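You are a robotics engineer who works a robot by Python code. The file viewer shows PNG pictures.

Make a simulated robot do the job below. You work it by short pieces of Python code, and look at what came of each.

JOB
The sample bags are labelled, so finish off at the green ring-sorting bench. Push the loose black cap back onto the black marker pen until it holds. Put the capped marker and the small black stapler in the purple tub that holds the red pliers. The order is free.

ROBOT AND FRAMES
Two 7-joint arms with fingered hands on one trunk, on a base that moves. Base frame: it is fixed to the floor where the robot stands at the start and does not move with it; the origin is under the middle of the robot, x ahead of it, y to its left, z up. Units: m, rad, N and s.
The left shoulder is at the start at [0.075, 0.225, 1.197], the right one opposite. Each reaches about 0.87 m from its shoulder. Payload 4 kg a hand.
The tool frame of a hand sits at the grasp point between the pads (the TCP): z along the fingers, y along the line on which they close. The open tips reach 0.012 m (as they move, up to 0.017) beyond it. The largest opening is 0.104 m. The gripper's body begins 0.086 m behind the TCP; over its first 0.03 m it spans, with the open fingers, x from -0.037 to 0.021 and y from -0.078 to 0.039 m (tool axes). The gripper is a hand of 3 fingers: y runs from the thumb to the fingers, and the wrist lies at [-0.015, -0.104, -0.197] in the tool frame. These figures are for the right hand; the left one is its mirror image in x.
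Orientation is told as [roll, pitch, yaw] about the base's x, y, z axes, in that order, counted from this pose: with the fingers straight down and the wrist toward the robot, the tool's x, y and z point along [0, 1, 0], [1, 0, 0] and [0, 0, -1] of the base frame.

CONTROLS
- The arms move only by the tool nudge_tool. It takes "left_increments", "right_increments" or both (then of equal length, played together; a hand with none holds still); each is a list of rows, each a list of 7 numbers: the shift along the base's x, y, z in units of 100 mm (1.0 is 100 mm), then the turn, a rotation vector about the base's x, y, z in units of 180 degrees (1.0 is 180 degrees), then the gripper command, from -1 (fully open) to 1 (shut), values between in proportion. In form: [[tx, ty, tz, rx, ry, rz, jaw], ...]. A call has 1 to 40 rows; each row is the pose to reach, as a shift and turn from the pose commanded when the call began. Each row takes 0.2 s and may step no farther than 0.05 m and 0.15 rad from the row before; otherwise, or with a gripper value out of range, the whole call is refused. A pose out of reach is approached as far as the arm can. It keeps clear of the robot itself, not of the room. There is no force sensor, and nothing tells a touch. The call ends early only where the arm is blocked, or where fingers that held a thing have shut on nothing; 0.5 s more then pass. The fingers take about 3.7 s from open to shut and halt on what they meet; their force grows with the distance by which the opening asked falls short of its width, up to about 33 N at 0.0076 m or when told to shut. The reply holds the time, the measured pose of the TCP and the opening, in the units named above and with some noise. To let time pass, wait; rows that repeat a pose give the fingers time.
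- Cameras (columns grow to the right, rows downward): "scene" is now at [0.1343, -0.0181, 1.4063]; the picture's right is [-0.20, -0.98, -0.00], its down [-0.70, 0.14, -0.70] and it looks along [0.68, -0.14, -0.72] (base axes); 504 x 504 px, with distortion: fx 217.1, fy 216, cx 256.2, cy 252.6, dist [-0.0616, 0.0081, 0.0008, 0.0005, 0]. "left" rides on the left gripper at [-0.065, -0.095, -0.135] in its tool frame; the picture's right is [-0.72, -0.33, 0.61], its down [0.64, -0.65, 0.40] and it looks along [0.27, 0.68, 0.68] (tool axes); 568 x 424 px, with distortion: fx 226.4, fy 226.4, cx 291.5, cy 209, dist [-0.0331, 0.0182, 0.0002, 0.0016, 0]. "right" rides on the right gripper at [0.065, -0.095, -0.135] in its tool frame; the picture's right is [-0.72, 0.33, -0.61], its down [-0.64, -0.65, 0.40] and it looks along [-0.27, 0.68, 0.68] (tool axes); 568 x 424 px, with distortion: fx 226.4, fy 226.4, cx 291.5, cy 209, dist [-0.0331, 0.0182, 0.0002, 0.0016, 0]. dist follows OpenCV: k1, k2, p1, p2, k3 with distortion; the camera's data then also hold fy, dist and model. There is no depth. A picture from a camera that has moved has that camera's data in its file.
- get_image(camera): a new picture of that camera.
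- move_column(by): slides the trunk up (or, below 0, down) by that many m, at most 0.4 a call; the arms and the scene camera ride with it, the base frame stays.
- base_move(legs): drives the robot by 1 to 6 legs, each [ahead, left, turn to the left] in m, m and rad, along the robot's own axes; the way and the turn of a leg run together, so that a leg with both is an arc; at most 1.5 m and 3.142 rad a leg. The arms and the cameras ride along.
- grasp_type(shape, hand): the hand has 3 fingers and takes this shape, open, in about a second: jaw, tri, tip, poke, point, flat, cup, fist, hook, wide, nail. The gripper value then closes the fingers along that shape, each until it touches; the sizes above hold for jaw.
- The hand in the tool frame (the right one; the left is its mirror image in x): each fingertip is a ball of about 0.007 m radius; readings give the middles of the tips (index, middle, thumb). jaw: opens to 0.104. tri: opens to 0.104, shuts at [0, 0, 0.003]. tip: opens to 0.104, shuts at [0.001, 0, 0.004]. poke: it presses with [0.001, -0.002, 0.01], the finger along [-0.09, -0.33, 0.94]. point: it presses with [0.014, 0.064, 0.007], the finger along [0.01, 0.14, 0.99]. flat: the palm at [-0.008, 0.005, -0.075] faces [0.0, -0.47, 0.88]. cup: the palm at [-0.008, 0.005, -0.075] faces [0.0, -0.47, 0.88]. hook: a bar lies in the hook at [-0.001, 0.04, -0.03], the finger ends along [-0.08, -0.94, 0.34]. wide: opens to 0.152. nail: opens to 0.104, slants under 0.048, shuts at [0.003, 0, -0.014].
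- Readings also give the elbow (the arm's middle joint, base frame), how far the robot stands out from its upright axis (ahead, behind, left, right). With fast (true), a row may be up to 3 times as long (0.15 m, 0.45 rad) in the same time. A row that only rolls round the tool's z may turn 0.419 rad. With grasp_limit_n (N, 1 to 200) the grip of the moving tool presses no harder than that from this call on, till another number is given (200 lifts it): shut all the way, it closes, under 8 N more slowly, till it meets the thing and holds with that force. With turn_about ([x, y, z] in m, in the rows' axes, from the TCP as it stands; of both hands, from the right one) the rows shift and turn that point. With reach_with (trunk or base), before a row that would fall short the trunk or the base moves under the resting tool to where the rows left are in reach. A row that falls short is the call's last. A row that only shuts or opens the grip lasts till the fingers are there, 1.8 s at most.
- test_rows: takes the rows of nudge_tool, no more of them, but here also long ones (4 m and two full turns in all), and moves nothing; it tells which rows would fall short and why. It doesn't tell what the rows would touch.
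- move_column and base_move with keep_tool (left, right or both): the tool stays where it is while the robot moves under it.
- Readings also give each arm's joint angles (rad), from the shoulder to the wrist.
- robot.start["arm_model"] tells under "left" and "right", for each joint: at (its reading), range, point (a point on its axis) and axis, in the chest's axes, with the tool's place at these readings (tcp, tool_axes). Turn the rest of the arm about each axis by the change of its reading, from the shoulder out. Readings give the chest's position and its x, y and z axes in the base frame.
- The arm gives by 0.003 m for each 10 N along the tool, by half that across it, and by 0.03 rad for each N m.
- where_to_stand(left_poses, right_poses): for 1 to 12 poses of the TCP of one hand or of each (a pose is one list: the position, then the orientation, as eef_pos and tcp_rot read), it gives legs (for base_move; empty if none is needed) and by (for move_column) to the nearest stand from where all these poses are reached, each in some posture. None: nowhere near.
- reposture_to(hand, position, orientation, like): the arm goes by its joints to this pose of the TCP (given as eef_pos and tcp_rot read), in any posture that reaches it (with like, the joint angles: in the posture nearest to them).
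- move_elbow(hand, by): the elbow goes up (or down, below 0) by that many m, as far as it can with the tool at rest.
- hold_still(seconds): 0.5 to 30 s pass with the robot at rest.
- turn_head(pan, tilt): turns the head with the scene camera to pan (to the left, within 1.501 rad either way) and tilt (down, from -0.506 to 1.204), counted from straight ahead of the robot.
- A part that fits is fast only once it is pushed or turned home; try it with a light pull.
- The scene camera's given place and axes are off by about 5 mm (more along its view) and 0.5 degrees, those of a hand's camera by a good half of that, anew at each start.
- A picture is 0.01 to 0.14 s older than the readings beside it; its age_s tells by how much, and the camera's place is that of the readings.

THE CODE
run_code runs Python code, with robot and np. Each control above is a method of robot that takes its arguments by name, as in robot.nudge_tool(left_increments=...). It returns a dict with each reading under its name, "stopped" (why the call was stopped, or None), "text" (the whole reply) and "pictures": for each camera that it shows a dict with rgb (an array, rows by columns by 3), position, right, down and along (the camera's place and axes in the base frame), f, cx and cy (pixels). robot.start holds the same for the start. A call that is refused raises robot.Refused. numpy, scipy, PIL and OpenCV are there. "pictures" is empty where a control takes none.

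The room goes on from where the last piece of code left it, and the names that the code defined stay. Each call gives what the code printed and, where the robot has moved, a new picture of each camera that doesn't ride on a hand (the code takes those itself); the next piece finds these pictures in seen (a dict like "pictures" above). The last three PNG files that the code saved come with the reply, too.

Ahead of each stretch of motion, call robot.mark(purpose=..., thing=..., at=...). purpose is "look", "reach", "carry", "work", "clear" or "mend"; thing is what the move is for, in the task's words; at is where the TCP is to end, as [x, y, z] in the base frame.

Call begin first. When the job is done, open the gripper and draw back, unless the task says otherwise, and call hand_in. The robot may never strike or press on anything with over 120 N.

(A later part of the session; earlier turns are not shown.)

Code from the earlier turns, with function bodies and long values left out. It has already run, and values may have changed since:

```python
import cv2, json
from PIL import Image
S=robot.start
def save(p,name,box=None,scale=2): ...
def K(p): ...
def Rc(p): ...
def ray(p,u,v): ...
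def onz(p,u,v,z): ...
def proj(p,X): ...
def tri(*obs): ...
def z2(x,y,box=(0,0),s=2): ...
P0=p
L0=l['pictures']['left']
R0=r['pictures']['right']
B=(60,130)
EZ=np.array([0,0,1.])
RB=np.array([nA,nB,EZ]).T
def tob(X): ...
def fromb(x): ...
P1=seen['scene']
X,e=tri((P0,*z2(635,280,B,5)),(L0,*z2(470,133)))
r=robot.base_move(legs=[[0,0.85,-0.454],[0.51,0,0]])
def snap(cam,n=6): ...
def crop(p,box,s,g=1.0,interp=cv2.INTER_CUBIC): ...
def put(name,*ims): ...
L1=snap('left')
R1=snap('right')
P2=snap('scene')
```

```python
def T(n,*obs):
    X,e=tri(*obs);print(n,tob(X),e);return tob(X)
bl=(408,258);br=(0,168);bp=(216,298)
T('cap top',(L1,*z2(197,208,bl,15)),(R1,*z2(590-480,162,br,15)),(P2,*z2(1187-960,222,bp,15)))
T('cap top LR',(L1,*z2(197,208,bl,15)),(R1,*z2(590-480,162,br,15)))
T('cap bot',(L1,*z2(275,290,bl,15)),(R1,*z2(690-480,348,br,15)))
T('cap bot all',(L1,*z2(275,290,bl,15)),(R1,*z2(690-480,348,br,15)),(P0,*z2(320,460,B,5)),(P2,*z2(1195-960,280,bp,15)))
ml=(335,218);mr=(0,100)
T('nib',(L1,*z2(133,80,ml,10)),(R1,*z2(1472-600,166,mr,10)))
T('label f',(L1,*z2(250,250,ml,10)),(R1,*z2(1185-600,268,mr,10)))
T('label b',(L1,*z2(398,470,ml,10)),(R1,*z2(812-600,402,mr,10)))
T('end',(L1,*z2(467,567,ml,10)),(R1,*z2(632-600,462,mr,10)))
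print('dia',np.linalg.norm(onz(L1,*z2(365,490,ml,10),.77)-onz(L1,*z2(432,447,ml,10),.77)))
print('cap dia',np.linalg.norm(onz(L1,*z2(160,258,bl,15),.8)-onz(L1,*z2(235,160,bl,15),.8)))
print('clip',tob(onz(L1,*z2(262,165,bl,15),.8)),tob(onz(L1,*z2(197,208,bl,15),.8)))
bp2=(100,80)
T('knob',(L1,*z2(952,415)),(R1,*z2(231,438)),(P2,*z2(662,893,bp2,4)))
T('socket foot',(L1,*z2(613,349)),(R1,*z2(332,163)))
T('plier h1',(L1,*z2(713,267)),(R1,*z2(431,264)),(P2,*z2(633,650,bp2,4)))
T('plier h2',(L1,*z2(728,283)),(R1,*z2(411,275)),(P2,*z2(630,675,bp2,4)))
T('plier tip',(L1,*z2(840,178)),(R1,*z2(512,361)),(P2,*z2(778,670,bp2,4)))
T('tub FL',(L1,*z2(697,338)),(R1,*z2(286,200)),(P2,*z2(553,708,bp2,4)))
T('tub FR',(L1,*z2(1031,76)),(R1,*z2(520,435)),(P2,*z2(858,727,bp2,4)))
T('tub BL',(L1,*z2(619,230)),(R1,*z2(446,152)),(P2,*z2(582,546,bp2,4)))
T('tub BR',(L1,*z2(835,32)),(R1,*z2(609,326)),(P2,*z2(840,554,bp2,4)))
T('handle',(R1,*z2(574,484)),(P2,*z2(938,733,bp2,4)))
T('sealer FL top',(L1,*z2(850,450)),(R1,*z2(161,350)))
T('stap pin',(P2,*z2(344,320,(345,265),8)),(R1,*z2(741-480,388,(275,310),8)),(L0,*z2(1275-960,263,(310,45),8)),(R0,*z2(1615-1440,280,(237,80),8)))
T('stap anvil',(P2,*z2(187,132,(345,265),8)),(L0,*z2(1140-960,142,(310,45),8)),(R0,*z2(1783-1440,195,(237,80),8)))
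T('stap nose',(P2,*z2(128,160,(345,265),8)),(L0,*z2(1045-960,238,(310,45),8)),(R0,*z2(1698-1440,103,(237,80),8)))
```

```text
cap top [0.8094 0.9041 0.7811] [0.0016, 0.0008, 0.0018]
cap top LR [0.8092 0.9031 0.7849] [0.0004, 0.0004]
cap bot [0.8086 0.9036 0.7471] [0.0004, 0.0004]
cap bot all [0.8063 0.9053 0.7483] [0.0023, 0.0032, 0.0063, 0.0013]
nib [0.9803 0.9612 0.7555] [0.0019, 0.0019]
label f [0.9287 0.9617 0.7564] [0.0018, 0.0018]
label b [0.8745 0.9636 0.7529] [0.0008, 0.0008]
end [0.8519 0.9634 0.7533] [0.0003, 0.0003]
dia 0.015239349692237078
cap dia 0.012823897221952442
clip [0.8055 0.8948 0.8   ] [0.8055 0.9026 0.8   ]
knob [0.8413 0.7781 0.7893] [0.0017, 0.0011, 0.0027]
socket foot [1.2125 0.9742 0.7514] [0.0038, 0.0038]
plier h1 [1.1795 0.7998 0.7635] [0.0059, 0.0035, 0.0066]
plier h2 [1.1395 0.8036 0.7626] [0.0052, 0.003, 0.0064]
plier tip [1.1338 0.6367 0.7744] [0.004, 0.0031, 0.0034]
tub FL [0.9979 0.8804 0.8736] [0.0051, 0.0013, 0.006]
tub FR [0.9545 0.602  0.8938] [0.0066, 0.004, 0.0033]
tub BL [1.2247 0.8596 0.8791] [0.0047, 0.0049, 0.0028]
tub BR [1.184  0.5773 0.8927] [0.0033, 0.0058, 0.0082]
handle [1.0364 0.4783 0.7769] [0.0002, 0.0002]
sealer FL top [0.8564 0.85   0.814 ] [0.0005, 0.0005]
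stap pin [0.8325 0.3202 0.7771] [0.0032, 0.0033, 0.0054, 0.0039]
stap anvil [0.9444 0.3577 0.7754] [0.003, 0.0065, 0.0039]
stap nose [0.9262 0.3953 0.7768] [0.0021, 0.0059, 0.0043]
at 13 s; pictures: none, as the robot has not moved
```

```python
from scipy.spatial.transform import Rotation as Rot, Slerp
from scipy.optimize import least_squares
ST=r
R00=np.array([[0,1,0],[1,0,0],[0,0,-1.]]).T
def Rrpy(e): return Rot.from_euler('xyz',e).as_matrix()@R00
def rpy(R): return Rot.from_matrix(R@R00.T).as_euler('xyz')
def pose(h,s=None):  # bench axes
    s=s or ST
    return tob(s[h+'_eef_pos']), RB.T@Rrpy(s[h+'_tcp_rot'])
def Rb(roll=0,pitch=0,yaw=0): return Rrpy(np.radians([roll,pitch,yaw]))
AM=S['arm_model']
def fk(h,q,s=None,dz=0,da=0,db=0):
    s=s or ST; m=AM[h]; R=np.eye(3);t=np.zeros(3);pts=[]
    for i in range(7):
        p=np.array(m['point'][i]);pts.append(R@p+t)
        Ri=Rot.from_rotvec(np.array(m['axis'][i])*(q[i]-m['at'][i])).as_matrix()
        t=t+R@(p-Ri@p);R=R@Ri
    C=RB.T@np.array(s['chest axes']).T;c=tob(s['chest position'])+[da,db,dz]
    return C@(R@np.array(m['tcp'])+t)+c, C@R@np.array(m['tool_axes']).T, np.array(pts)@C.T+c
def ik(h,P,R,q0=None,**k):
    q0=np.array(ST[h+'_joint angles'] if q0 is None else q0);rg=np.array(AM[h]['range']);q0=np.clip(q0,rg[:,0]+1e-3,rg[:,1]-1e-3)
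    def f(q):
        p,Rr,_=fk(h,q,**k)
        return np.r_[(p-P)*100,Rot.from_matrix(Rr@R.T).as_rotvec()*20,(q-q0)*.05]
    s=least_squares(f,q0,bounds=(rg[:,0],rg[:,1]));return s.x,np.linalg.norm(s.fun[:6]),fk(h,s.x,**k)[2]
for h in ('left','right'): print(fk(h,ST[h+'_joint angles'])[0],pose(h)[0])
def row(h,P,R,j,base=None):
    p0,r0=base or pose(h)
    return [*(fromb(np.array(P)-p0)*10),*(fromb(Rot.from_matrix(R@r0.T).as_rotvec())/np.pi),j]
for n,h,P,R in [('mk+90','left',[.89,.963,.762],Rb(0,0,90)),('mk-90','left',[.89,.963,.762],Rb(0,0,-90)),('cap0','right',[.809,.903,.78],Rb(0,0,0)),('cap20','right',[.809,.903,.78],Rb(0,0,20)),('cap60','right',[.809,.903,.78],Rb(0,0,60)),('cap90','right',[.809,.903,.78],Rb(0,0,90)),('stap-60','right',[.86,.335,.768],Rb(0,0,-60)),('stap120','right',[.86,.335,.768],Rb(0,0,120)),('tubR','right',[1.08,.71,.78],Rb(0,0,-8)),('tubL','left',[1.08,.77,.775],Rb(0,0,-8))]:
    q,e,pts=ik(h,np.array(P),R);print(n,q.round(2),round(e,3),'elbow',pts[3],'wrist',pts[5])
    print('   ',robot.test_rows(**{h+'_increments':[row(h,np.array(P)+[0,0,.12],R,-1),row(h,P,R,-1)]})['text'])
```

```text
[0.7881 0.9558 1.0671] [0.7909 0.9538 1.0656]
[0.7936 0.6157 1.0807] [0.7943 0.6138 1.0789]
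mk+90 [ 0.55 -0.17 -0.1   0.87 -0.66 -1.64  1.94] 0.001 elbow [0.5823 0.9641 1.0402] wrist [0.8749 0.8585 0.9593]
    every row is in reach
left fingertips at the last pose, as now bent (base frame): [[1.252, 0.53, 0.759], [1.237, 0.538, 0.758], [1.195, 0.427, 0.76]]
mk-90 [ 0.54  0.08  0.19  0.89  0.66 -1.48 -1.7 ] 0.001 elbow [0.5939 1.0516 1.0378] wrist [0.9052 1.0674 0.9593]
    every row is in reach
left fingertips at the last pose, as now bent (base frame): [[1.19, 0.431, 0.759], [1.205, 0.422, 0.758], [1.247, 0.533, 0.76]]
cap0 [ 0.48  0.08 -1.07  1.39 -0.16 -1.28  1.25] 0.0 elbow [0.5606 0.6034 1.0176] wrist [0.7046 0.8878 0.9773]
    every row is in reach
right fingertips at the last pose, as now bent (base frame): [[1.179, 0.441, 0.778], [1.172, 0.425, 0.777], [1.071, 0.486, 0.779]]
cap20 [ 0.46  0.16 -1.04  1.45 -0.01 -1.08  0.88] 0.0 elbow [0.5592 0.5754 1.017 ] wrist [0.7161 0.8531 0.9773]
    every row is in reach
right fingertips at the last pose, as now bent (base frame): [[1.182, 0.461, 0.778], [1.181, 0.444, 0.777], [1.065, 0.467, 0.779]]
cap60 [ 0.54  0.26 -0.99  1.39  0.63 -0.82 -0.07] 0.0 elbow [0.5844 0.549  1.0349] wrist [0.7699 0.805  0.9773]
    every row is in reach
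right fingertips at the last pose, as now bent (base frame): [[1.168, 0.498, 0.778], [1.179, 0.485, 0.777], [1.075, 0.427, 0.778]]
cap90 [ 0.55  0.13 -0.77  1.17  1.   -1.05 -0.96] 0.001 elbow [0.5896 0.5866 1.0351] wrist [0.8241 0.7986 0.9773]
    every row is in reach
right fingertips at the last pose, as now bent (base frame): [[1.143, 0.515, 0.778], [1.159, 0.509, 0.777], [1.098, 0.407, 0.779]]
stap-60 [ 0.21  0.72 -0.36  1.32  0.11 -1.16  1.42] 0.0 elbow [0.4889 0.3915 1.0604] wrist [0.7947 0.4178 0.9653]
    every row is in reach
right fingertips at the last pose, as now bent (base frame): [[0.932, -0.13, 0.766], [0.915, -0.132, 0.765], [0.918, -0.014, 0.766]]
stap120 [ 0.86  0.71 -1.35  0.19  2.2  -1.45 -2.68] 3.985 elbow [0.6465 0.4371 1.1474] wrist [0.8807 0.2823 0.9911]
    right hand would fall short: row 1, 2 (row 1: the arm is stretched; short by 0.009 m and 0.052 rad; the last pose is in reach with the trunk moved by -0.15 m; with reach_with the robot looks for a place from which the rows are in reach)
right fingertips at the last pose, as now bent (base frame): [[0.912, -0.015, 0.766], [0.929, -0.013, 0.765], [0.926, -0.132, 0.767]]
tubR [ 1.08  0.07 -1.41  0.19  0.91 -0.48  0.91] 1.506 elbow [0.6857 0.6487 1.1437] wrist [0.9566 0.7046 0.9801]
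    right hand would fall short: row 2 (row 2: the arm is stretched; short by 0.034 m and 0.0 rad; the last pose is in reach with the trunk moved by -0.05 m; with reach_with the robot looks for a place from which the rows are in reach)
right fingertips at the last pose, as now bent (base frame): [[1.335, 0.142, 0.778], [1.326, 0.127, 0.777], [1.234, 0.202, 0.779]]
tubL [ 1.11 -0.09 -1.48  0.19  0.9  -0.39  0.85] 4.718 elbow [0.6718 0.9298 1.145 ] wrist [0.9275 0.823  0.9821]
    left hand would fall short: row 2 (row 2: the arm is stretched; short by 0.121 m and 0.0 rad; the last pose is in reach with the trunk moved by -0.15 m; with reach_with the robot looks for a place from which the rows are in reach)
left fingertips at the last pose, as now bent (base frame): [[1.353, 0.186, 0.772], [1.363, 0.2, 0.771], [1.259, 0.256, 0.773]]
at 13 s; pictures: scene
```

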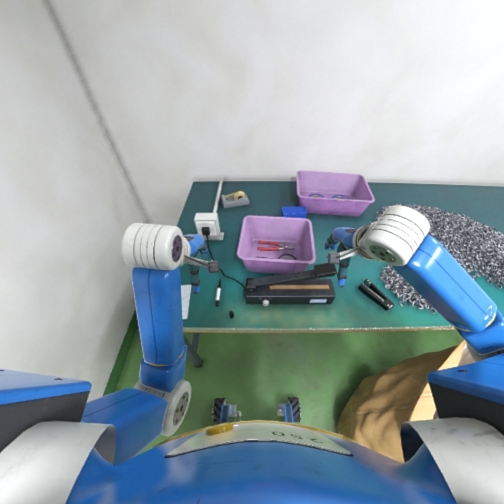

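```python
CMD={h:pose(h) for h in ('left','right')};JAW={'left':-1.,'right':-1.}
def jw(w): return float(np.clip(1-2*w/0.104,-1,1))
def dense(h,wps,blend=.35):
    Ps=[CMD[h][0]]+[np.array(w[0],float) for w in wps];Rs=[CMD[h][1]]+[w[1] for w in wps]
    d=[max(np.linalg.norm(Ps[i+1]-Ps[i])/.045,np.linalg.norm(Rot.from_matrix(Rs[i+1]@Rs[i].T).as_rotvec())/.135,1e-3) for i in range(len(wps))]
    k=np.r_[0,np.cumsum(d)];sl=Slerp(k,Rot.from_matrix(Rs));Ps=np.array(Ps)
    def at(s):
        w=min(blend*min(d),s,k[-1]-s) if len(d)>1 else 0
        ss=np.clip(np.linspace(s-w,s+w,9),0,k[-1])
        return np.array([np.interp(ss,k,Ps[:,i]).mean() for i in range(3)]),sl(ss).mean().as_matrix()
    return at,k[-1]
def ease(n):
    v=np.minimum(np.minimum(np.arange(1,n+1),np.arange(n,0,-1))/2.5,1);return np.cumsum(v)/v.sum(),v.max()/v.sum()
def plan(speed=1.,n=None,jaw={},**W):
    D={h:dense(h,w) for h,w in W.items()};Lm=max(x[1] for x in D.values())
    if n is None:
        n=1
        while ease(n)[1]*Lm>speed: n+=1
    s=ease(n)[0];rows={};tr={}
    for h,(at,Lh) in D.items():
        tr[h]=[at(x*Lh) for x in s];j1=jaw.get(h,JAW[h])
        rows[h+'_increments']=[[float(v) for v in row(h,P,R,JAW[h]+(j1-JAW[h])*min(1,(i+1)/max(1,.6*n)),CMD[h])] for i,(P,R) in enumerate(tr[h])]
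    return rows,tr
def brief(s):
    print('t',s['time'],'stopped',s['stopped'])
    for h in ('left','right'):
        P,R=pose(h,s);print(h,P,np.degrees(rpy(R)).round(1),'w',s[h+'_gripper_width'],'err',(P-CMD[h][0])*1000,'q',s[h+'_joint angles'],'tips',s[h+'_fingertips'])
    ex=[x for x in s['text'].split('\n') if x.split(':')[0] not in s]
    if ex: print(ex)
def go(speed=1.,n=None,jaw={},opts={},**W):
    global ST
    rows,tr=plan(speed,n,jaw,**W)
    ST=robot.nudge_tool(**rows,**opts)
    for h in W: CMD[h]=tr[h][-1];JAW[h]=jaw.get(h,JAW[h])
    brief(ST);return ST
def test(speed=1.,n=None,jaw={},**W):
    rows,tr=plan(speed,n,jaw,**W);t=robot.test_rows(**rows)['text'];print(len(list(rows.values())[0]),'rows:',t.split('\n')[0]);return t.startswith('every row')
def mark(p,t,at): robot.mark(purpose=p,thing=t,at=[float(x) for x in fromb(at)])
S1=ST
W=[([.885,.963,.93],Rb(0,0,80)),([.89,.963,.82],Rb(0,0,89))]
if test(left=W):
    mark('reach','black marker pen',[.89,.963,.762])
    go(left=W,jaw={'left':jw(.04)})
    S2=ST;L2=snap('left');R2=snap('right');P3=snap('scene');save(L2,'l.png');save(R2,'r.png')
```

```text
15 rows: every row is in reach
t 16.9 stopped None
left [0.8901 0.9645 0.8204] [-0.1 -0.2 89.1] w 0.0392 err [0.1051 1.5056 0.4   ] q [0.522, -0.021, -0.349, 1.162, -0.421, -1.89, 1.922] tips [[-0.0063, 0.0278, 0.0035], [0.0105, 0.0277, 0.0033], [0.0002, -0.0278, 0.0032]]
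right [0.7969 0.6148 1.0775] [ 0.1  0.1 -0.2] w 0.1038 err [ 2.6072  1.0404 -1.4   ] q [0.417, 0.859, -0.318, 2.41, 0.646, -1.773, 0.894] tips [[0.0061, 0.0578, 0.0032], [-0.0117, 0.0592, 0.0045], [0.0009, -0.0586, 0.0018]]
at 17 s; pictures: scene, l.png, r.png
```

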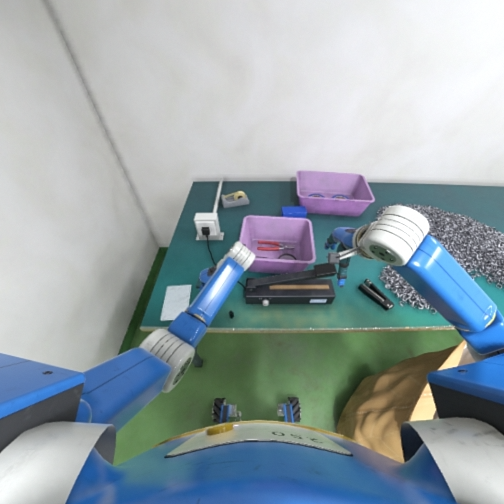

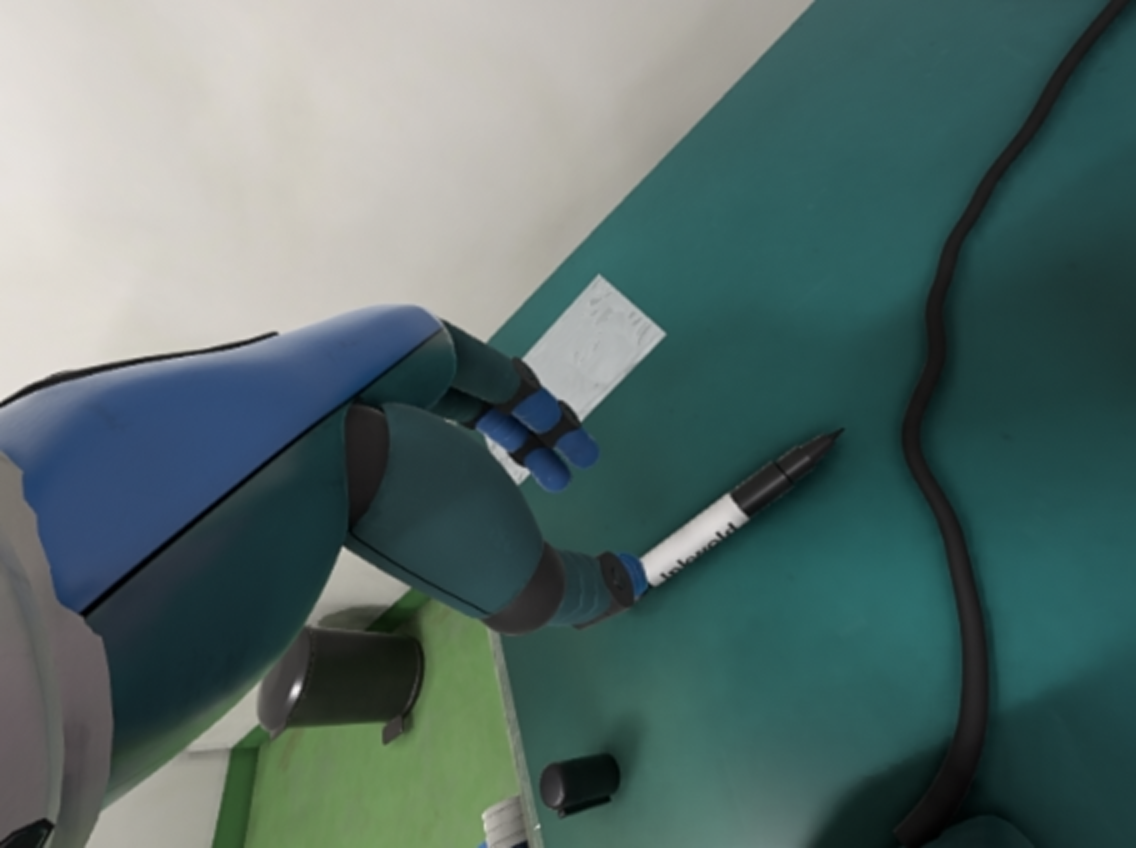

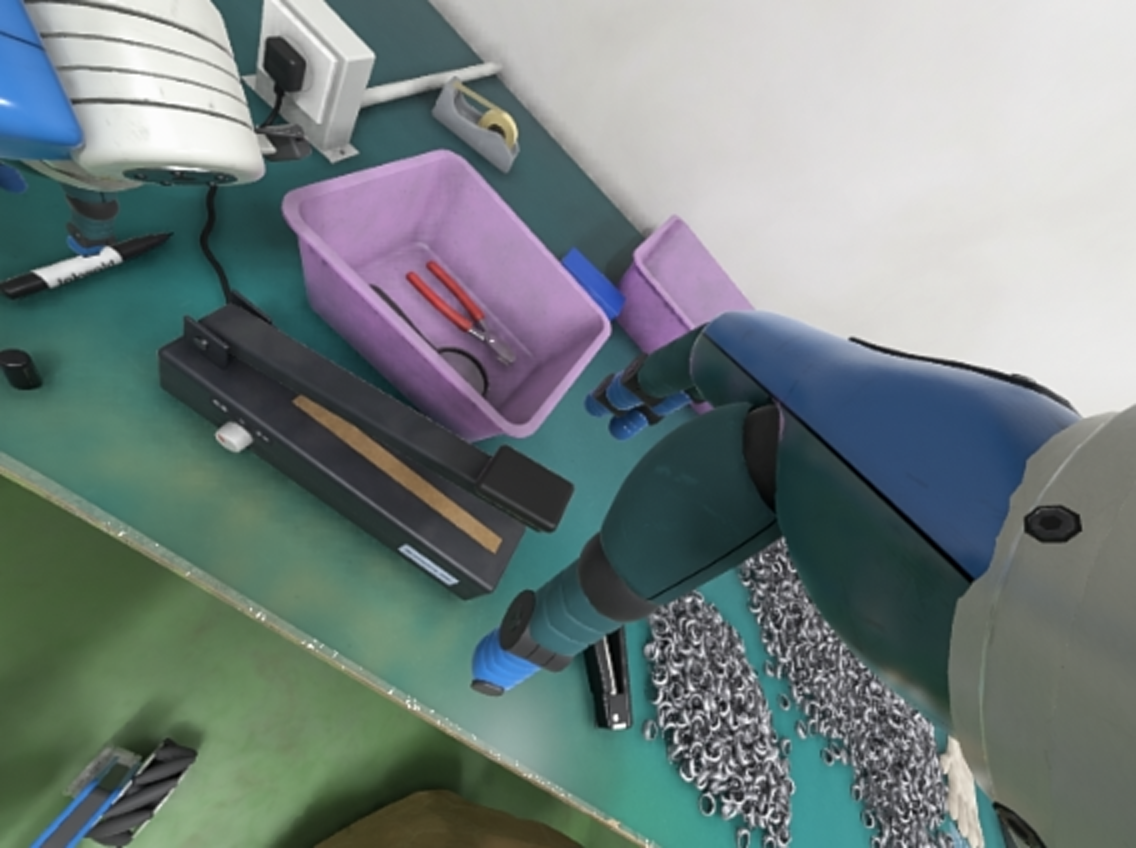

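```python
def tips(h,s): 
    P,R=pose(h,s);return np.array(s[h+'_fingertips'])@R.T+P
def pb(p,X): return proj(p,np.atleast_2d(X)@RB.T)
def draw(im,uv,box,s,col=(255,0,0),r=1):
    for u,v in np.atleast_2d(uv): cv2.circle(im,(int(round((u-box[0]+.5)*s-.5)),int(round((v-box[1]+.5)*s-.5))),r,col,-1)
def ball(p,C,r):
    d=C-tob(p['position']);d/=np.linalg.norm(d);e1=np.cross(d,[.3,.5,.8]);e1/=np.linalg.norm(e1);e2=np.cross(d,e1)
    return pb(p,[C+r*(np.cos(t)*e1+np.sin(t)*e2) for t in np.linspace(0,6.283,30)])
ims=[]
for p,s,bx in ((L2,S2,(250,195,340,320)),(L1,S1,(245,180,355,365))):
    im=crop(p,bx,6,.7)
    for C in tips('left',s): draw(im,ball(p,C,.007),bx,6)
    ims.append(im)
put('a.png',*ims)
put('b.png',crop(L2,(310,205,430,305),9,.55),crop(L2,(262,365,318,421),12,.5))
put('c.png',crop(L2,(235,130,340,250),7,.7),crop(L1,(285,260,360,395),7,.7))
T('nib',(L1,*z2(133,80,ml,10)),(L2,*z2(844,429)))
T('bag1',(L1,*z2(631,535)),(L2,*z2(666,335)))
T('bag2',(L1,*z2(584,576)),(L2,*z2(599,274)))
T('bag3',(L1,*z2(703,662)),(L2,*z2(519,485)))
T('cap top',(L1,*z2(197,208,bl,15)),(L2,*z2(551,786)))
T('label f',(L1,*z2(250,250,ml,10)),(L2,*z2(739,505)))
for p,s in((L1,S1),(L2,S2)):
    P,R=pose('left',s);print(R.T@(tob(p['position'])-P),(R.T@RB.T@Rc(p)).T.ravel())
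```

```text
nib [0.9796 0.9598 0.7585] [0.0015, 0.0015]
bag1 [0.9505 1.081  0.7515] [0.0007, 0.0007]
bag2 [0.9415 1.1555 0.7661] [0.0037, 0.0037]
bag3 [0.8018 1.0776 0.7409] [0.0016, 0.0016]
cap top [0.808  0.9012 0.7901] [0.0017, 0.0017]
label f [0.9259 0.9591 0.7634] [0.0019, 0.0019]
[-0.0641 -0.0957 -0.1364] [-0.7189 -0.3248  0.6146  0.6403 -0.6537  0.4033  0.2707  0.6834  0.678 ]
[-0.0643 -0.0948 -0.1348] [-0.7185 -0.3268  0.6141  0.6407 -0.6548  0.401   0.271   0.6815  0.6799]
at 17 s; pictures: a.png, b.png, c.png
```

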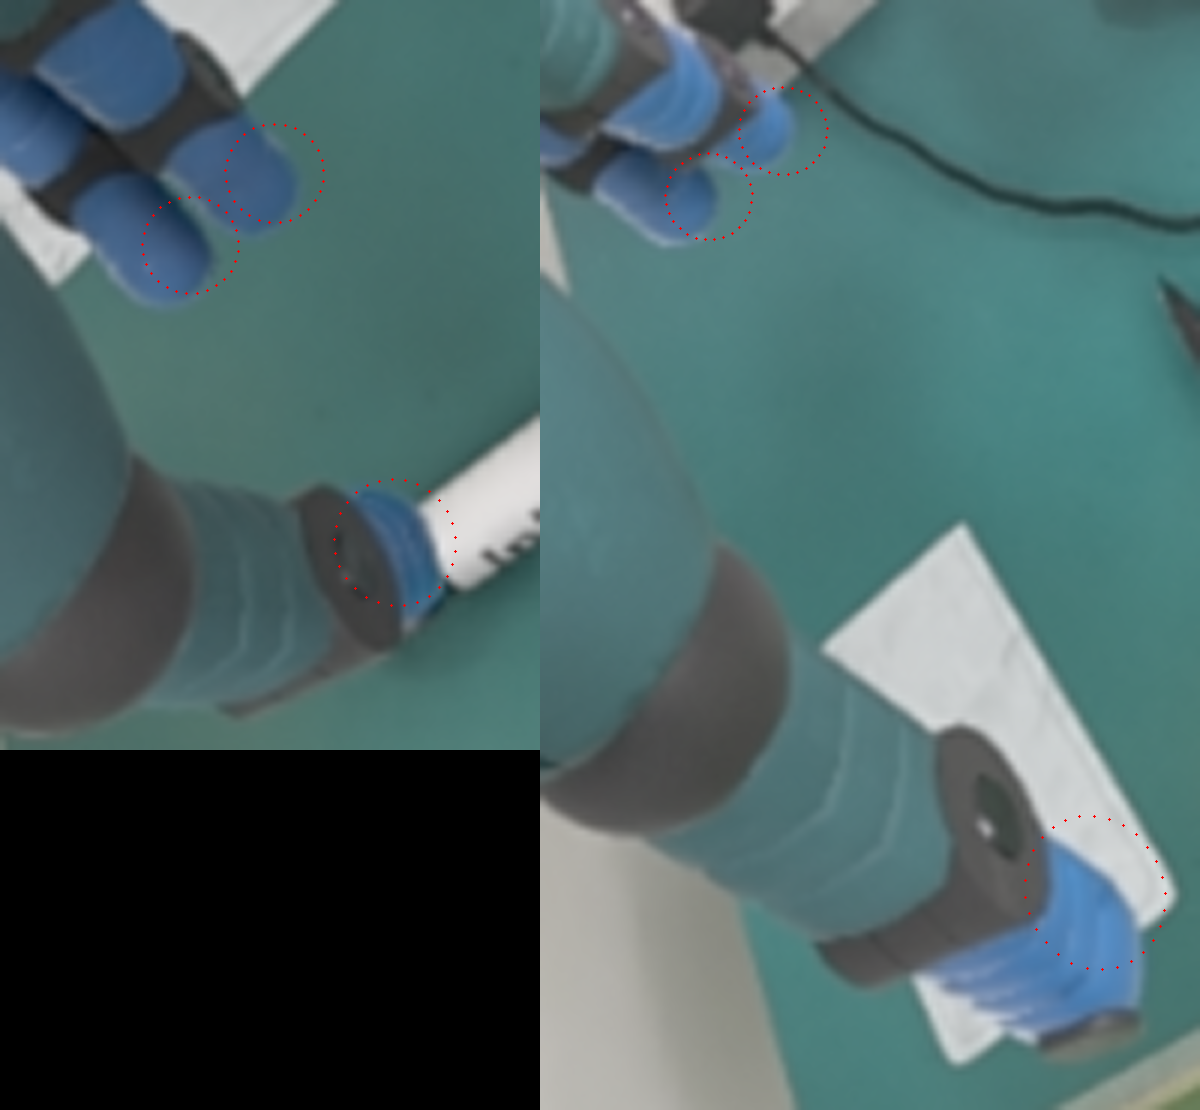

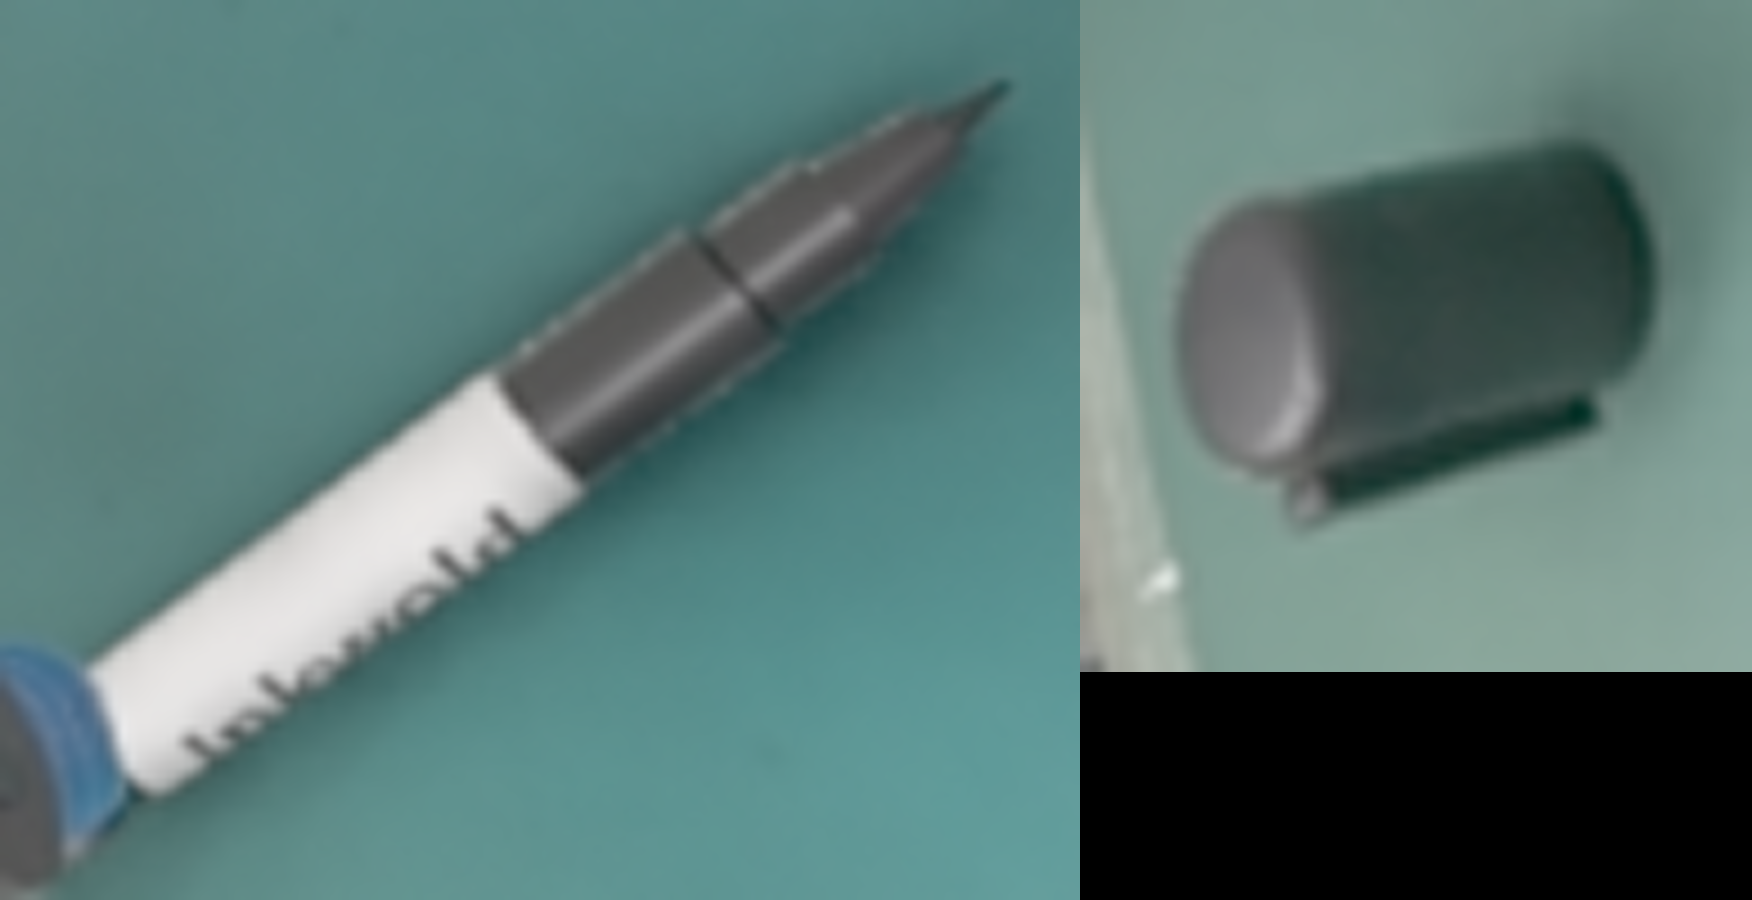

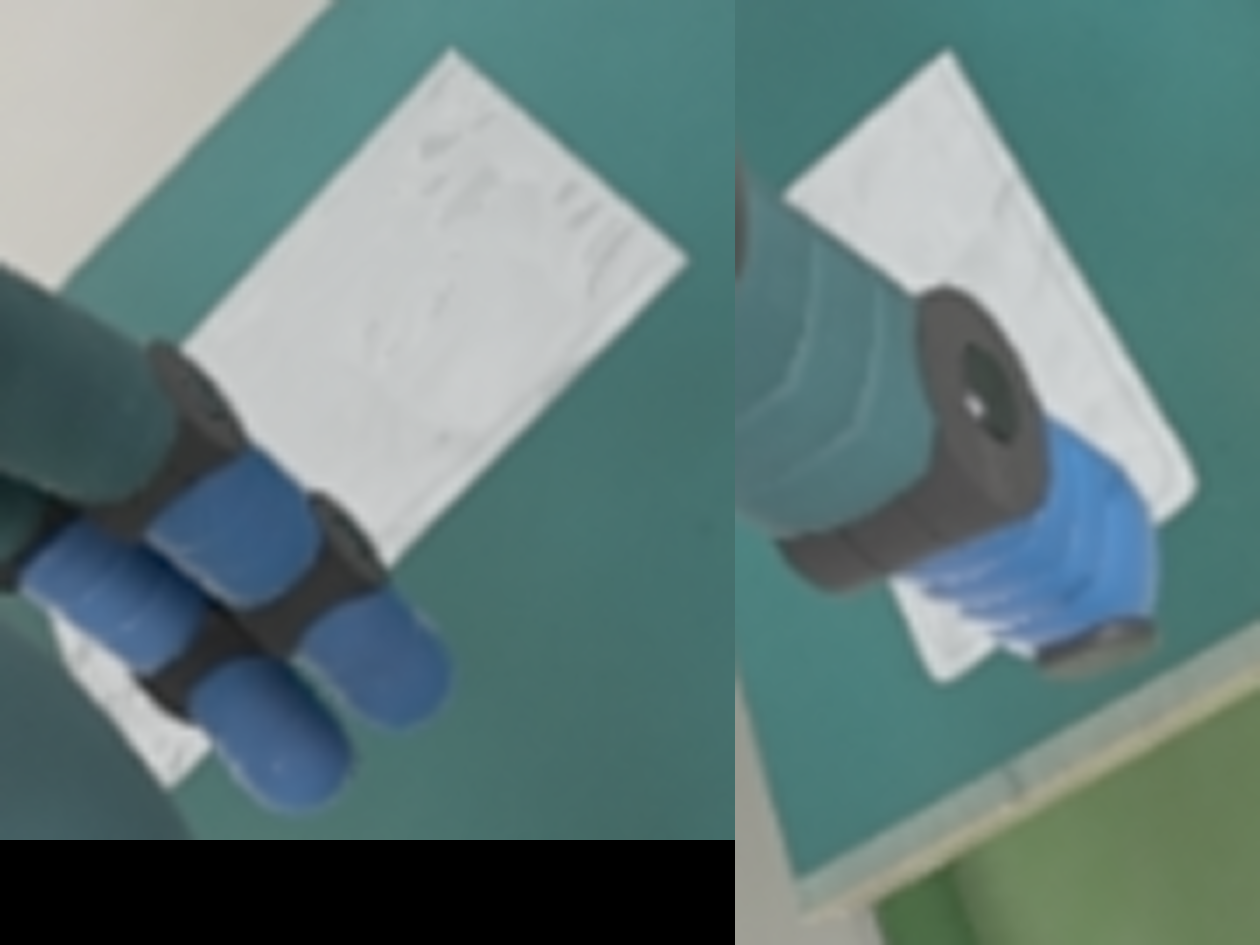

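```python
bx=(280,180,335,235);im=crop(R1,bx,10,.7)
for C in tips('right',S1): draw(im,ball(R1,C,.007),bx,10)
put('a.png',im,crop(L1,(245,180,300,235),10,.7),crop(L2,(255,200,310,255),10,.7))
put('b.png',crop(L1,(390,160,568,300),5,.7),crop(R1,(50,140,228,330),5,.7))
put('c.png',crop(P3,(135,265,345,340),8,.7))
```

```text
at 17 s; pictures: a.png, b.png, c.png
```

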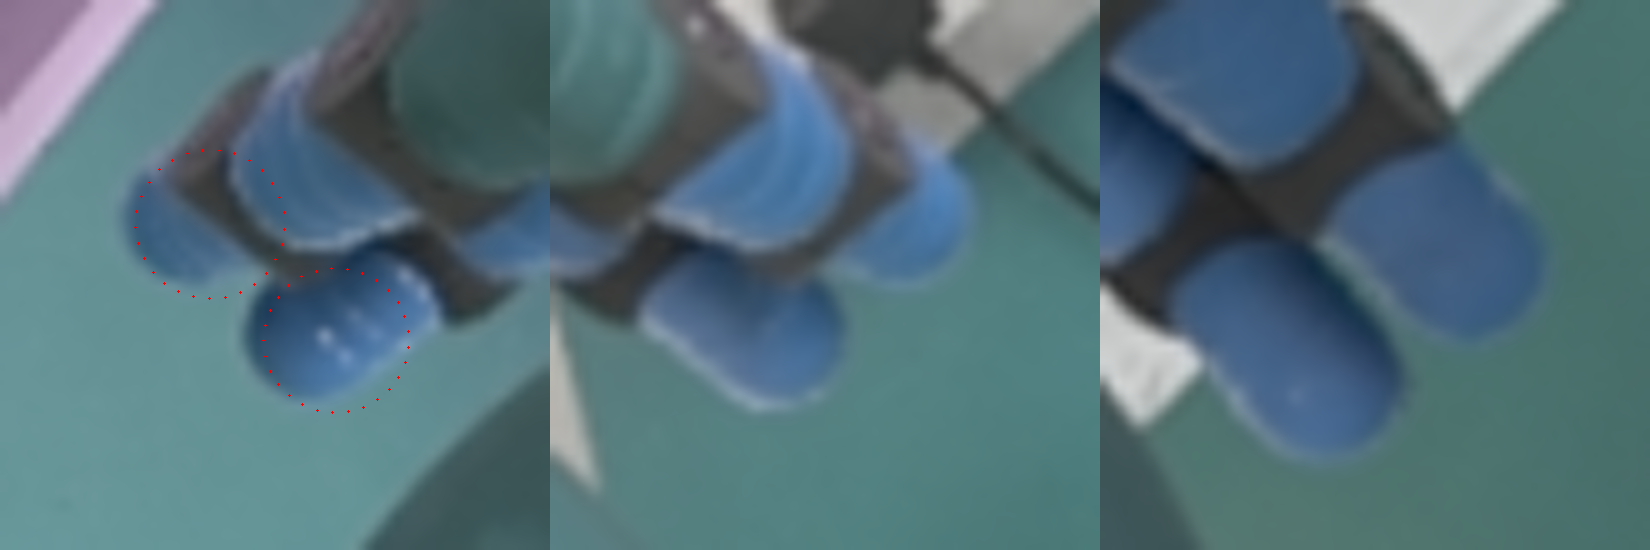

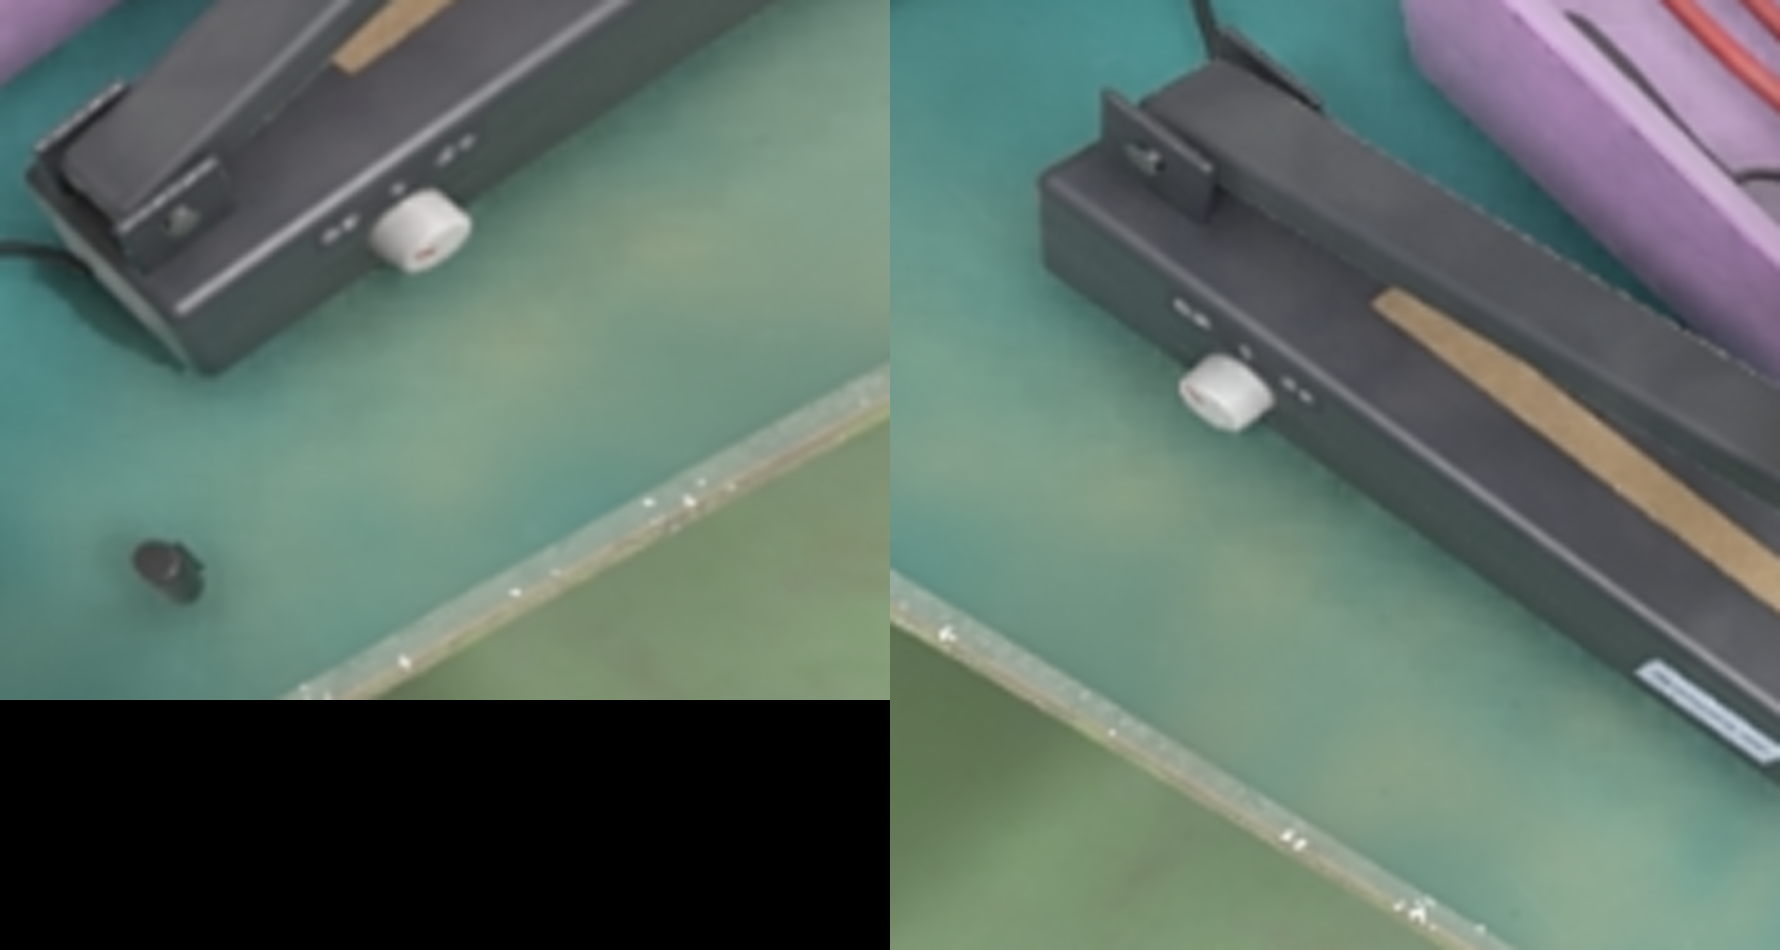

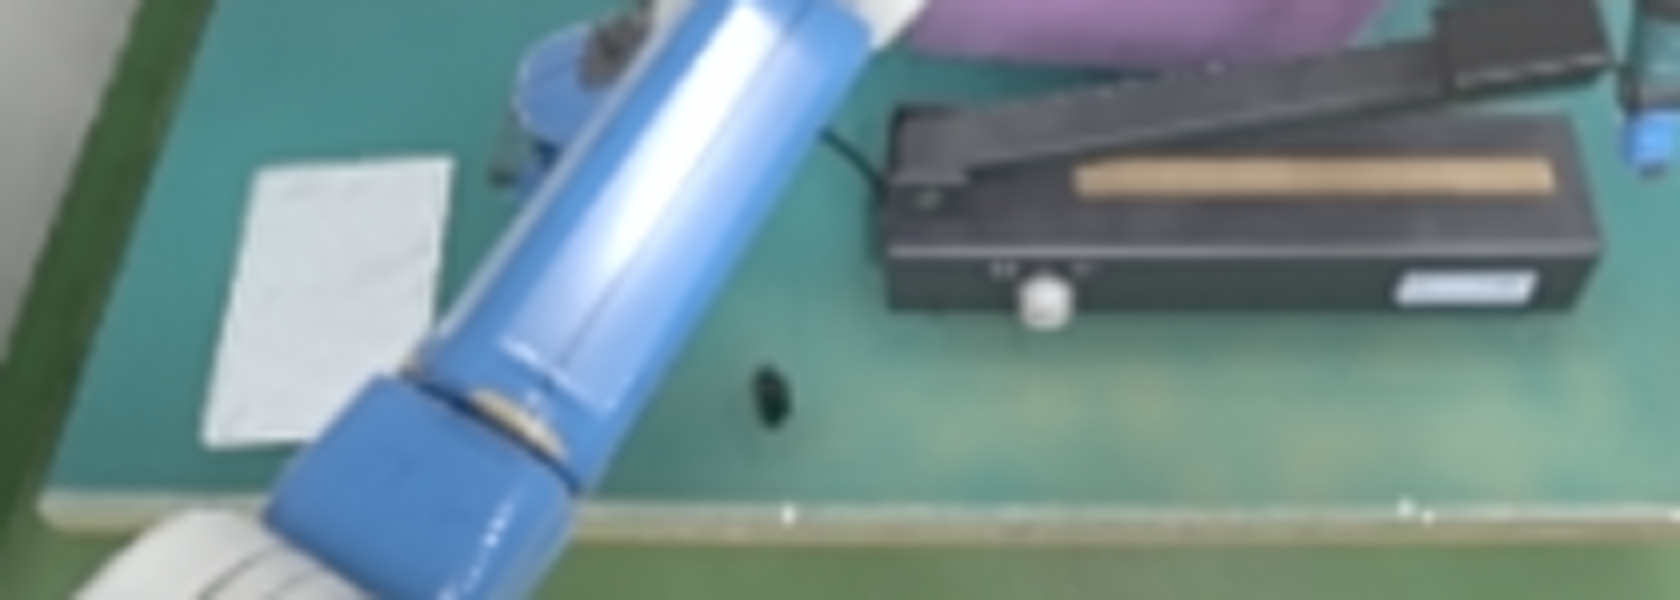

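```python
VIEW={'L1':(L1,'left',S1),'L2':(L2,'left',S2),'R1':(R1,'right',S1),'P3':(P3,'scene',S2),'P2':(P2,'scene',S1)}
bL=(390,160);bR=(50,140);bP=(135,265);c2=(235,130);c1=(285,260);m2=(310,205);k2=(262,365)
OBS={'nib':[('L1',z2(133,80,ml,10),.7),('L2',z2(1012,82,m2,9),.6),('R1',z2(1472-600,166,mr,10),.8)],
'labf':[('L1',z2(250,250,ml,10),.5),('L2',z2(539,429,m2,9),.5),('R1',z2(1185-600,268,mr,10),.6)],
'labb':[('L1',z2(398,470,ml,10),.5),('R1',z2(812-600,402,mr,10),.6)],
'end':[('L1',z2(467,567,ml,10),.6),('R1',z2(632-600,462,mr,10),1)],
'captop':[('L1',z2(197,208,bl,15),.4),('R1',z2(590-480,162,br,15),.7),('L2',z2(1252-1080,333,k2,12),.5),('P2',z2(1187-960,222,bp,15),.8)],
'capbot':[('L1',z2(278,287,bl,15),.5),('R1',z2(690-480,348,br,15),.7),('L2',z2(1588-1080,264,k2,12),.6)],
'bag1':[('L1',z2(949-735,48,c1,7),.4),('L2',z2(690,260,c2,7),.4),('P3',z2(454,157,bP,8),.5)],
'bag2':[('L1',z2(782-735,197,c1,7),.4),('L2',z2(452,46,c2,7),.4),('P3',z2(254,170,bP,8),.5)],
'bag3':[('L1',z2(1203-735,490,c1,7),.7),('L2',z2(171,792,c2,7),.7)],
'bag4':[('L1',z2(938-735,689,c1,7),.7),('P3',z2(203,448,bP,8),.6)],
'strip':[('L1',z2(350,74,bL,5),.4),('R1',z2(1371-890,304,bR,5),.4),('P3',z2(1076,195,bP,8),.5)],
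'dot':[('L1',z2(398,188,bL,5),.3),('R1',z2(1246-890,351,bR,5),.3)],
'dot2':[('L1',z2(467,142,bL,5),.3),('R1',z2(1305-890,396,bR,5),.3)],
'dot3':[('L1',z2(349,222,bL,5),.3),('R1',z2(1201-890,319,bR,5),.3)],
'knob':[('L1',z2(421,230,bL,5),.4),('R1',z2(1226-890,393,bR,5),.4),('P3',z2(1045,300,bP,8),.5)],
'h1':[('L1',z2(713,267),1),('R1',z2(431,264),1),('P2',z2(633,650,bp2,4),1)],
'h2':[('L1',z2(728,283),1),('R1',z2(411,275),1),('P2',z2(630,675,bp2,4),1)],
'foot':[('L1',z2(613,349),1),('R1',z2(332,163),1),('P2',z2(494,642,bp2,4),1)]}
TIPO=[('R1',0,z2(193,217,(280,180),10)),('R1',1,z2(314,333,(280,180),10)),('L1',0,z2(905-550,218,(245,180),10)),('L1',1,z2(776-550,338,(245,180),10)),('L2',0,z2(1469-1100,265,(255,200),10)),('L2',1,z2(1325-1100,385,(255,200),10))]
ONT={'bag1':.001,'bag2':.001,'bag3':.001,'bag4':.001,'capbot':0,'nib':.008,'labf':.008,'labb':.008,'end':.008,'foot':.002}
def corr(p,m):
    q=dict(p);R=Rc(p);q['position']=np.array(p['position'])+R@m[:3];R=R@Rot.from_rotvec(m[3:]).as_matrix()
    q['right'],q['down'],q['along']=R.T;return q
def BA():
    global MOUNT,PT,ZT,VC
    cams=['left','right','scene'];vs=list(VIEW);ns=list(OBS)
    X0=[tob(tri(*[(VIEW[v][0],*uv) for v,uv,_ in OBS[n]])[0]) for n in ns]
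    x0=np.r_[np.zeros(18+6*len(vs)),np.ravel(X0),.75]
    def un(x): return dict(zip(cams,x[:18].reshape(3,6))),dict(zip(vs,x[18:18+6*len(vs)].reshape(-1,6))),dict(zip(ns,x[18+6*len(vs):-1].reshape(-1,3))),x[-1]
    def f(x,show=False):
        M,V,X,z=un(x);r=[]
        C={v:corr(VIEW[v][0],M[VIEW[v][1]]+V[v]) for v in vs}
        for n in ns:
            for v,uv,s in OBS[n]:
                e=pb(C[v],X[n])[0]-uv;r+=list(e/s)
                if show and np.abs(e/s).max()>1.5: print('  res',n,v,e)
            if n in ONT: r.append((X[n][2]-z-ONT[n])/.0006)
        for v,i,uv in TIPO:
            e=pb(C[v],tips(VIEW[v][1],VIEW[v][2])[i])[0]-uv;r+=list(e/1.)
            if show: print('  tip',v,e)
        r+=list((X['captop']-X['capbot'])[:2]/.0002)
        for c in cams: r+=list(M[c]/(np.array([.003]*3+[.005]*3)*(1.8 if c=='scene' else 1)))
        for v in vs: r+=list(V[v]/np.array([.0006]*3+[.0012]*3))
        return np.array(r)
    s=least_squares(f,x0,x_scale=1e-3);f(s.x,True);MOUNT,V,PT,ZT=un(s.x)
    VC={v:corr(VIEW[v][0],MOUNT[VIEW[v][1]]+V[v]) for v in vs}
    cov=np.linalg.inv(s.jac.T@s.jac);print('cost',2*s.cost,len(s.fun)-len(x0),'ZT',ZT,np.sqrt(cov[-1,-1]));print(MOUNT)
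BA()
for n in PT: print(n,PT[n])
def ob(p,uv,z): return tob(onz(p,*uv,z))
def raydist(p,uv,A,d):
    o,r=ray(p,*uv);o=tob(o);r=tob(r);n=np.cross(r,d);n/=np.linalg.norm(n)
    t=np.linalg.lstsq(np.array([d,-r]).T,o-A,rcond=None)[0][0];return round(t*1000,1),round((o-A)@n*1000,2)
d=PT['nib']-PT['end'];d/=np.linalg.norm(d)
for n,uv in [('lab',(493,371)),('lab',(585,487)),('shoulder',(686,228)),('shoulder',(782,342)),('neck',(797,163)),('neck',(872,264)),('cone',(815,170)),('cone2',(925,110)),('cone2',(963,153)),('tip',(1012,82))]: print(n,raydist(VC['L2'],z2(*uv,m2,9),PT['nib'],d))
for uv in [(1262-1080,193),(1268-1080,473),(1575-1080,142),(1605-1080,388),(1305-1080,527)]: print('cap',raydist(VC['L2'],z2(*uv,k2,12),PT['capbot'],EZ))
print('clip',ob(VC['L2'],z2(1305-1080,497,k2,12),PT['captop'][2]-.003)-PT['captop'])
```

```text
res labf L1 [0.838  0.3027]
  res capbot L1 [-0.1077 -0.8458]
  res bag1 L1 [ 0.9122 -0.3299]
  res bag2 L1 [-2.2292  1.8036]
  res bag2 L2 [1.6595 1.1115]
  res bag2 P3 [ 2.0993 -0.266 ]
  res bag3 L1 [-1.655  -2.7007]
  res bag3 L2 [-3.0246  0.9027]
  res bag4 P3 [-1.3205  0.0861]
  tip R1 [-0.0672  0.3434]
  tip R1 [0.4508 0.2608]
  tip L1 [0.147  1.0007]
  tip L1 [0.5318 0.4298]
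  tip L2 [-0.2693 -0.5404]
  tip L2 [-0.1836  0.0147]
cost 215.18512081188064 65 ZT 0.7484859805370686 0.0013567967310041497
{'left': array([ 0.0041, -0.0032,  0.0078, -0.0107, -0.0011,  0.0125]), 'right': array([ 0.0021,  0.0002, -0.001 , -0.0008, -0.0028,  0.0022]), 'scene': array([-0.0022,  0.0001,  0.001 ,  0.0011,  0.0076,  0.0124])}
nib [0.9787 0.9606 0.7564]
labf [0.9261 0.9615 0.7568]
labb [0.8727 0.9632 0.7564]
end [0.8506 0.9634 0.7564]
captop [0.8088 0.9045 0.7848]
capbot [0.8087 0.9044 0.7483]
bag1 [0.9514 1.0787 0.7493]
bag2 [0.9454 1.1693 0.7511]
bag3 [0.8064 1.0725 0.7481]
bag4 [0.7941 1.1695 0.7496]
strip [0.8845 0.7632 0.8163]
dot [0.852  0.7788 0.8052]
dot2 [0.8514 0.7571 0.8043]
dot3 [0.8524 0.7947 0.8047]
knob [0.8462 0.7784 0.7819]
h1 [1.1881 0.799  0.7526]
h2 [1.1461 0.8029 0.7534]
foot [1.2085 0.9732 0.7505]
lab (np.float64(-52.9), np.float64(-6.62))
lab (np.float64(-53.0), np.float64(7.02))
shoulder (np.float64(-30.0), np.float64(-6.54))
shoulder (np.float64(-30.2), np.float64(6.74))
neck (np.float64(-18.5), np.float64(-5.25))
neck (np.float64(-19.5), np.float64(5.8))
cone (np.float64(-17.7), np.float64(-3.79))
cone2 (np.float64(-7.0), np.float64(-2.27))
cone2 (np.float64(-7.1), np.float64(2.67))
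tip (np.float64(0.1), np.float64(0.24))
cap (np.float64(34.1), np.float64(7.34))
cap (np.float64(36.8), np.float64(-6.59))
cap (np.float64(-1.0), np.float64(6.66))
cap (np.float64(1.1), np.float64(-7.59))
cap (np.float64(34.5), np.float64(-9.61))
clip [-0.0016 -0.0082 -0.003 ]
at 17 s; pictures: none, as the robot has not moved
```

```python
ONT={'capbot':0,'nib':.0068,'labf':.0068,'labb':.0068,'end':.0068,'foot':.002}
BA()
for n in PT: print(n,PT[n])
for n in ('bag1','bag2','bag3','bag4'):
    print(n,[(v,ob(VC[v],uv,ZT+.001)[:2]) for v,uv,_ in OBS[n]])
print([ob(P0,z2(x,y,B,5),.75)[:2] for x,y in [(273,367),(200,362),(187,447),(113,437)]])
```

```text
res labf L1 [0.8322 0.6288]
  res capbot L1 [-0.2211 -0.8877]
  res bag1 L1 [ 0.7987 -0.3845]
  res bag1 P3 [-1.2936  0.5248]
  res bag2 L1 [-2.1384  0.2409]
  res bag2 L2 [0.2264 0.9235]
  res bag2 P3 [ 2.3066 -0.4908]
  res bag3 L1 [-1.256   0.0461]
  tip R1 [-0.1406  0.3534]
  tip R1 [0.3944 0.3084]
  tip L1 [0.3466 1.0073]
  tip L1 [0.788  0.3396]
  tip L2 [-0.3474 -0.7125]
  tip L2 [-0.2064 -0.2851]
cost 126.27955749121148 61 ZT 0.7491751920157419 0.0014078722265962354
{'left': array([ 0.0043, -0.0025,  0.0063, -0.007 , -0.0026,  0.009 ]), 'right': array([ 0.0019,  0.0004, -0.0006,  0.0005, -0.0014,  0.002 ]), 'scene': array([-0.0023,  0.0011,  0.0057,  0.0029,  0.0097,  0.0166])}
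nib [0.9796 0.9606 0.7559]
labf [0.9268 0.9612 0.7565]
labb [0.8736 0.9628 0.7559]
end [0.8514 0.9628 0.7559]
captop [0.8094 0.9036 0.785 ]
capbot [0.8093 0.9035 0.7488]
bag1 [0.952  1.0778 0.7507]
bag2 [0.9447 1.1618 0.7595]
bag3 [0.8047 1.0774 0.7389]
bag4 [0.7876 1.1512 0.7791]
strip [0.8844 0.7625 0.8182]
dot [0.8521 0.7779 0.8068]
dot2 [0.8515 0.7563 0.8061]
dot3 [0.8526 0.7938 0.8061]
knob [0.8463 0.7775 0.7838]
h1 [1.1866 0.798  0.756 ]
h2 [1.1449 0.8019 0.7565]
foot [1.2095 0.9724 0.7512]
bag1 [('L1', array([0.9527, 1.0803])), ('L2', array([0.9518, 1.0779])), ('P3', array([0.9547, 1.0731]))]
bag2 [('L1', array([0.9469, 1.1617])), ('L2', array([0.9448, 1.1782])), ('P3', array([0.9484, 1.1753]))]
bag3 [('L1', array([0.8011, 1.0704])), ('L2', array([0.813, 1.068]))]
bag4 [('L1', array([0.7943, 1.1708])), ('P3', array([0.7983, 1.1621]))]
[array([0.9357, 1.0793]), array([0.9257, 1.1753]), array([0.785 , 1.0644]), array([0.781 , 1.1613])]
at 17 s; pictures: none, as the robot has not moved
```

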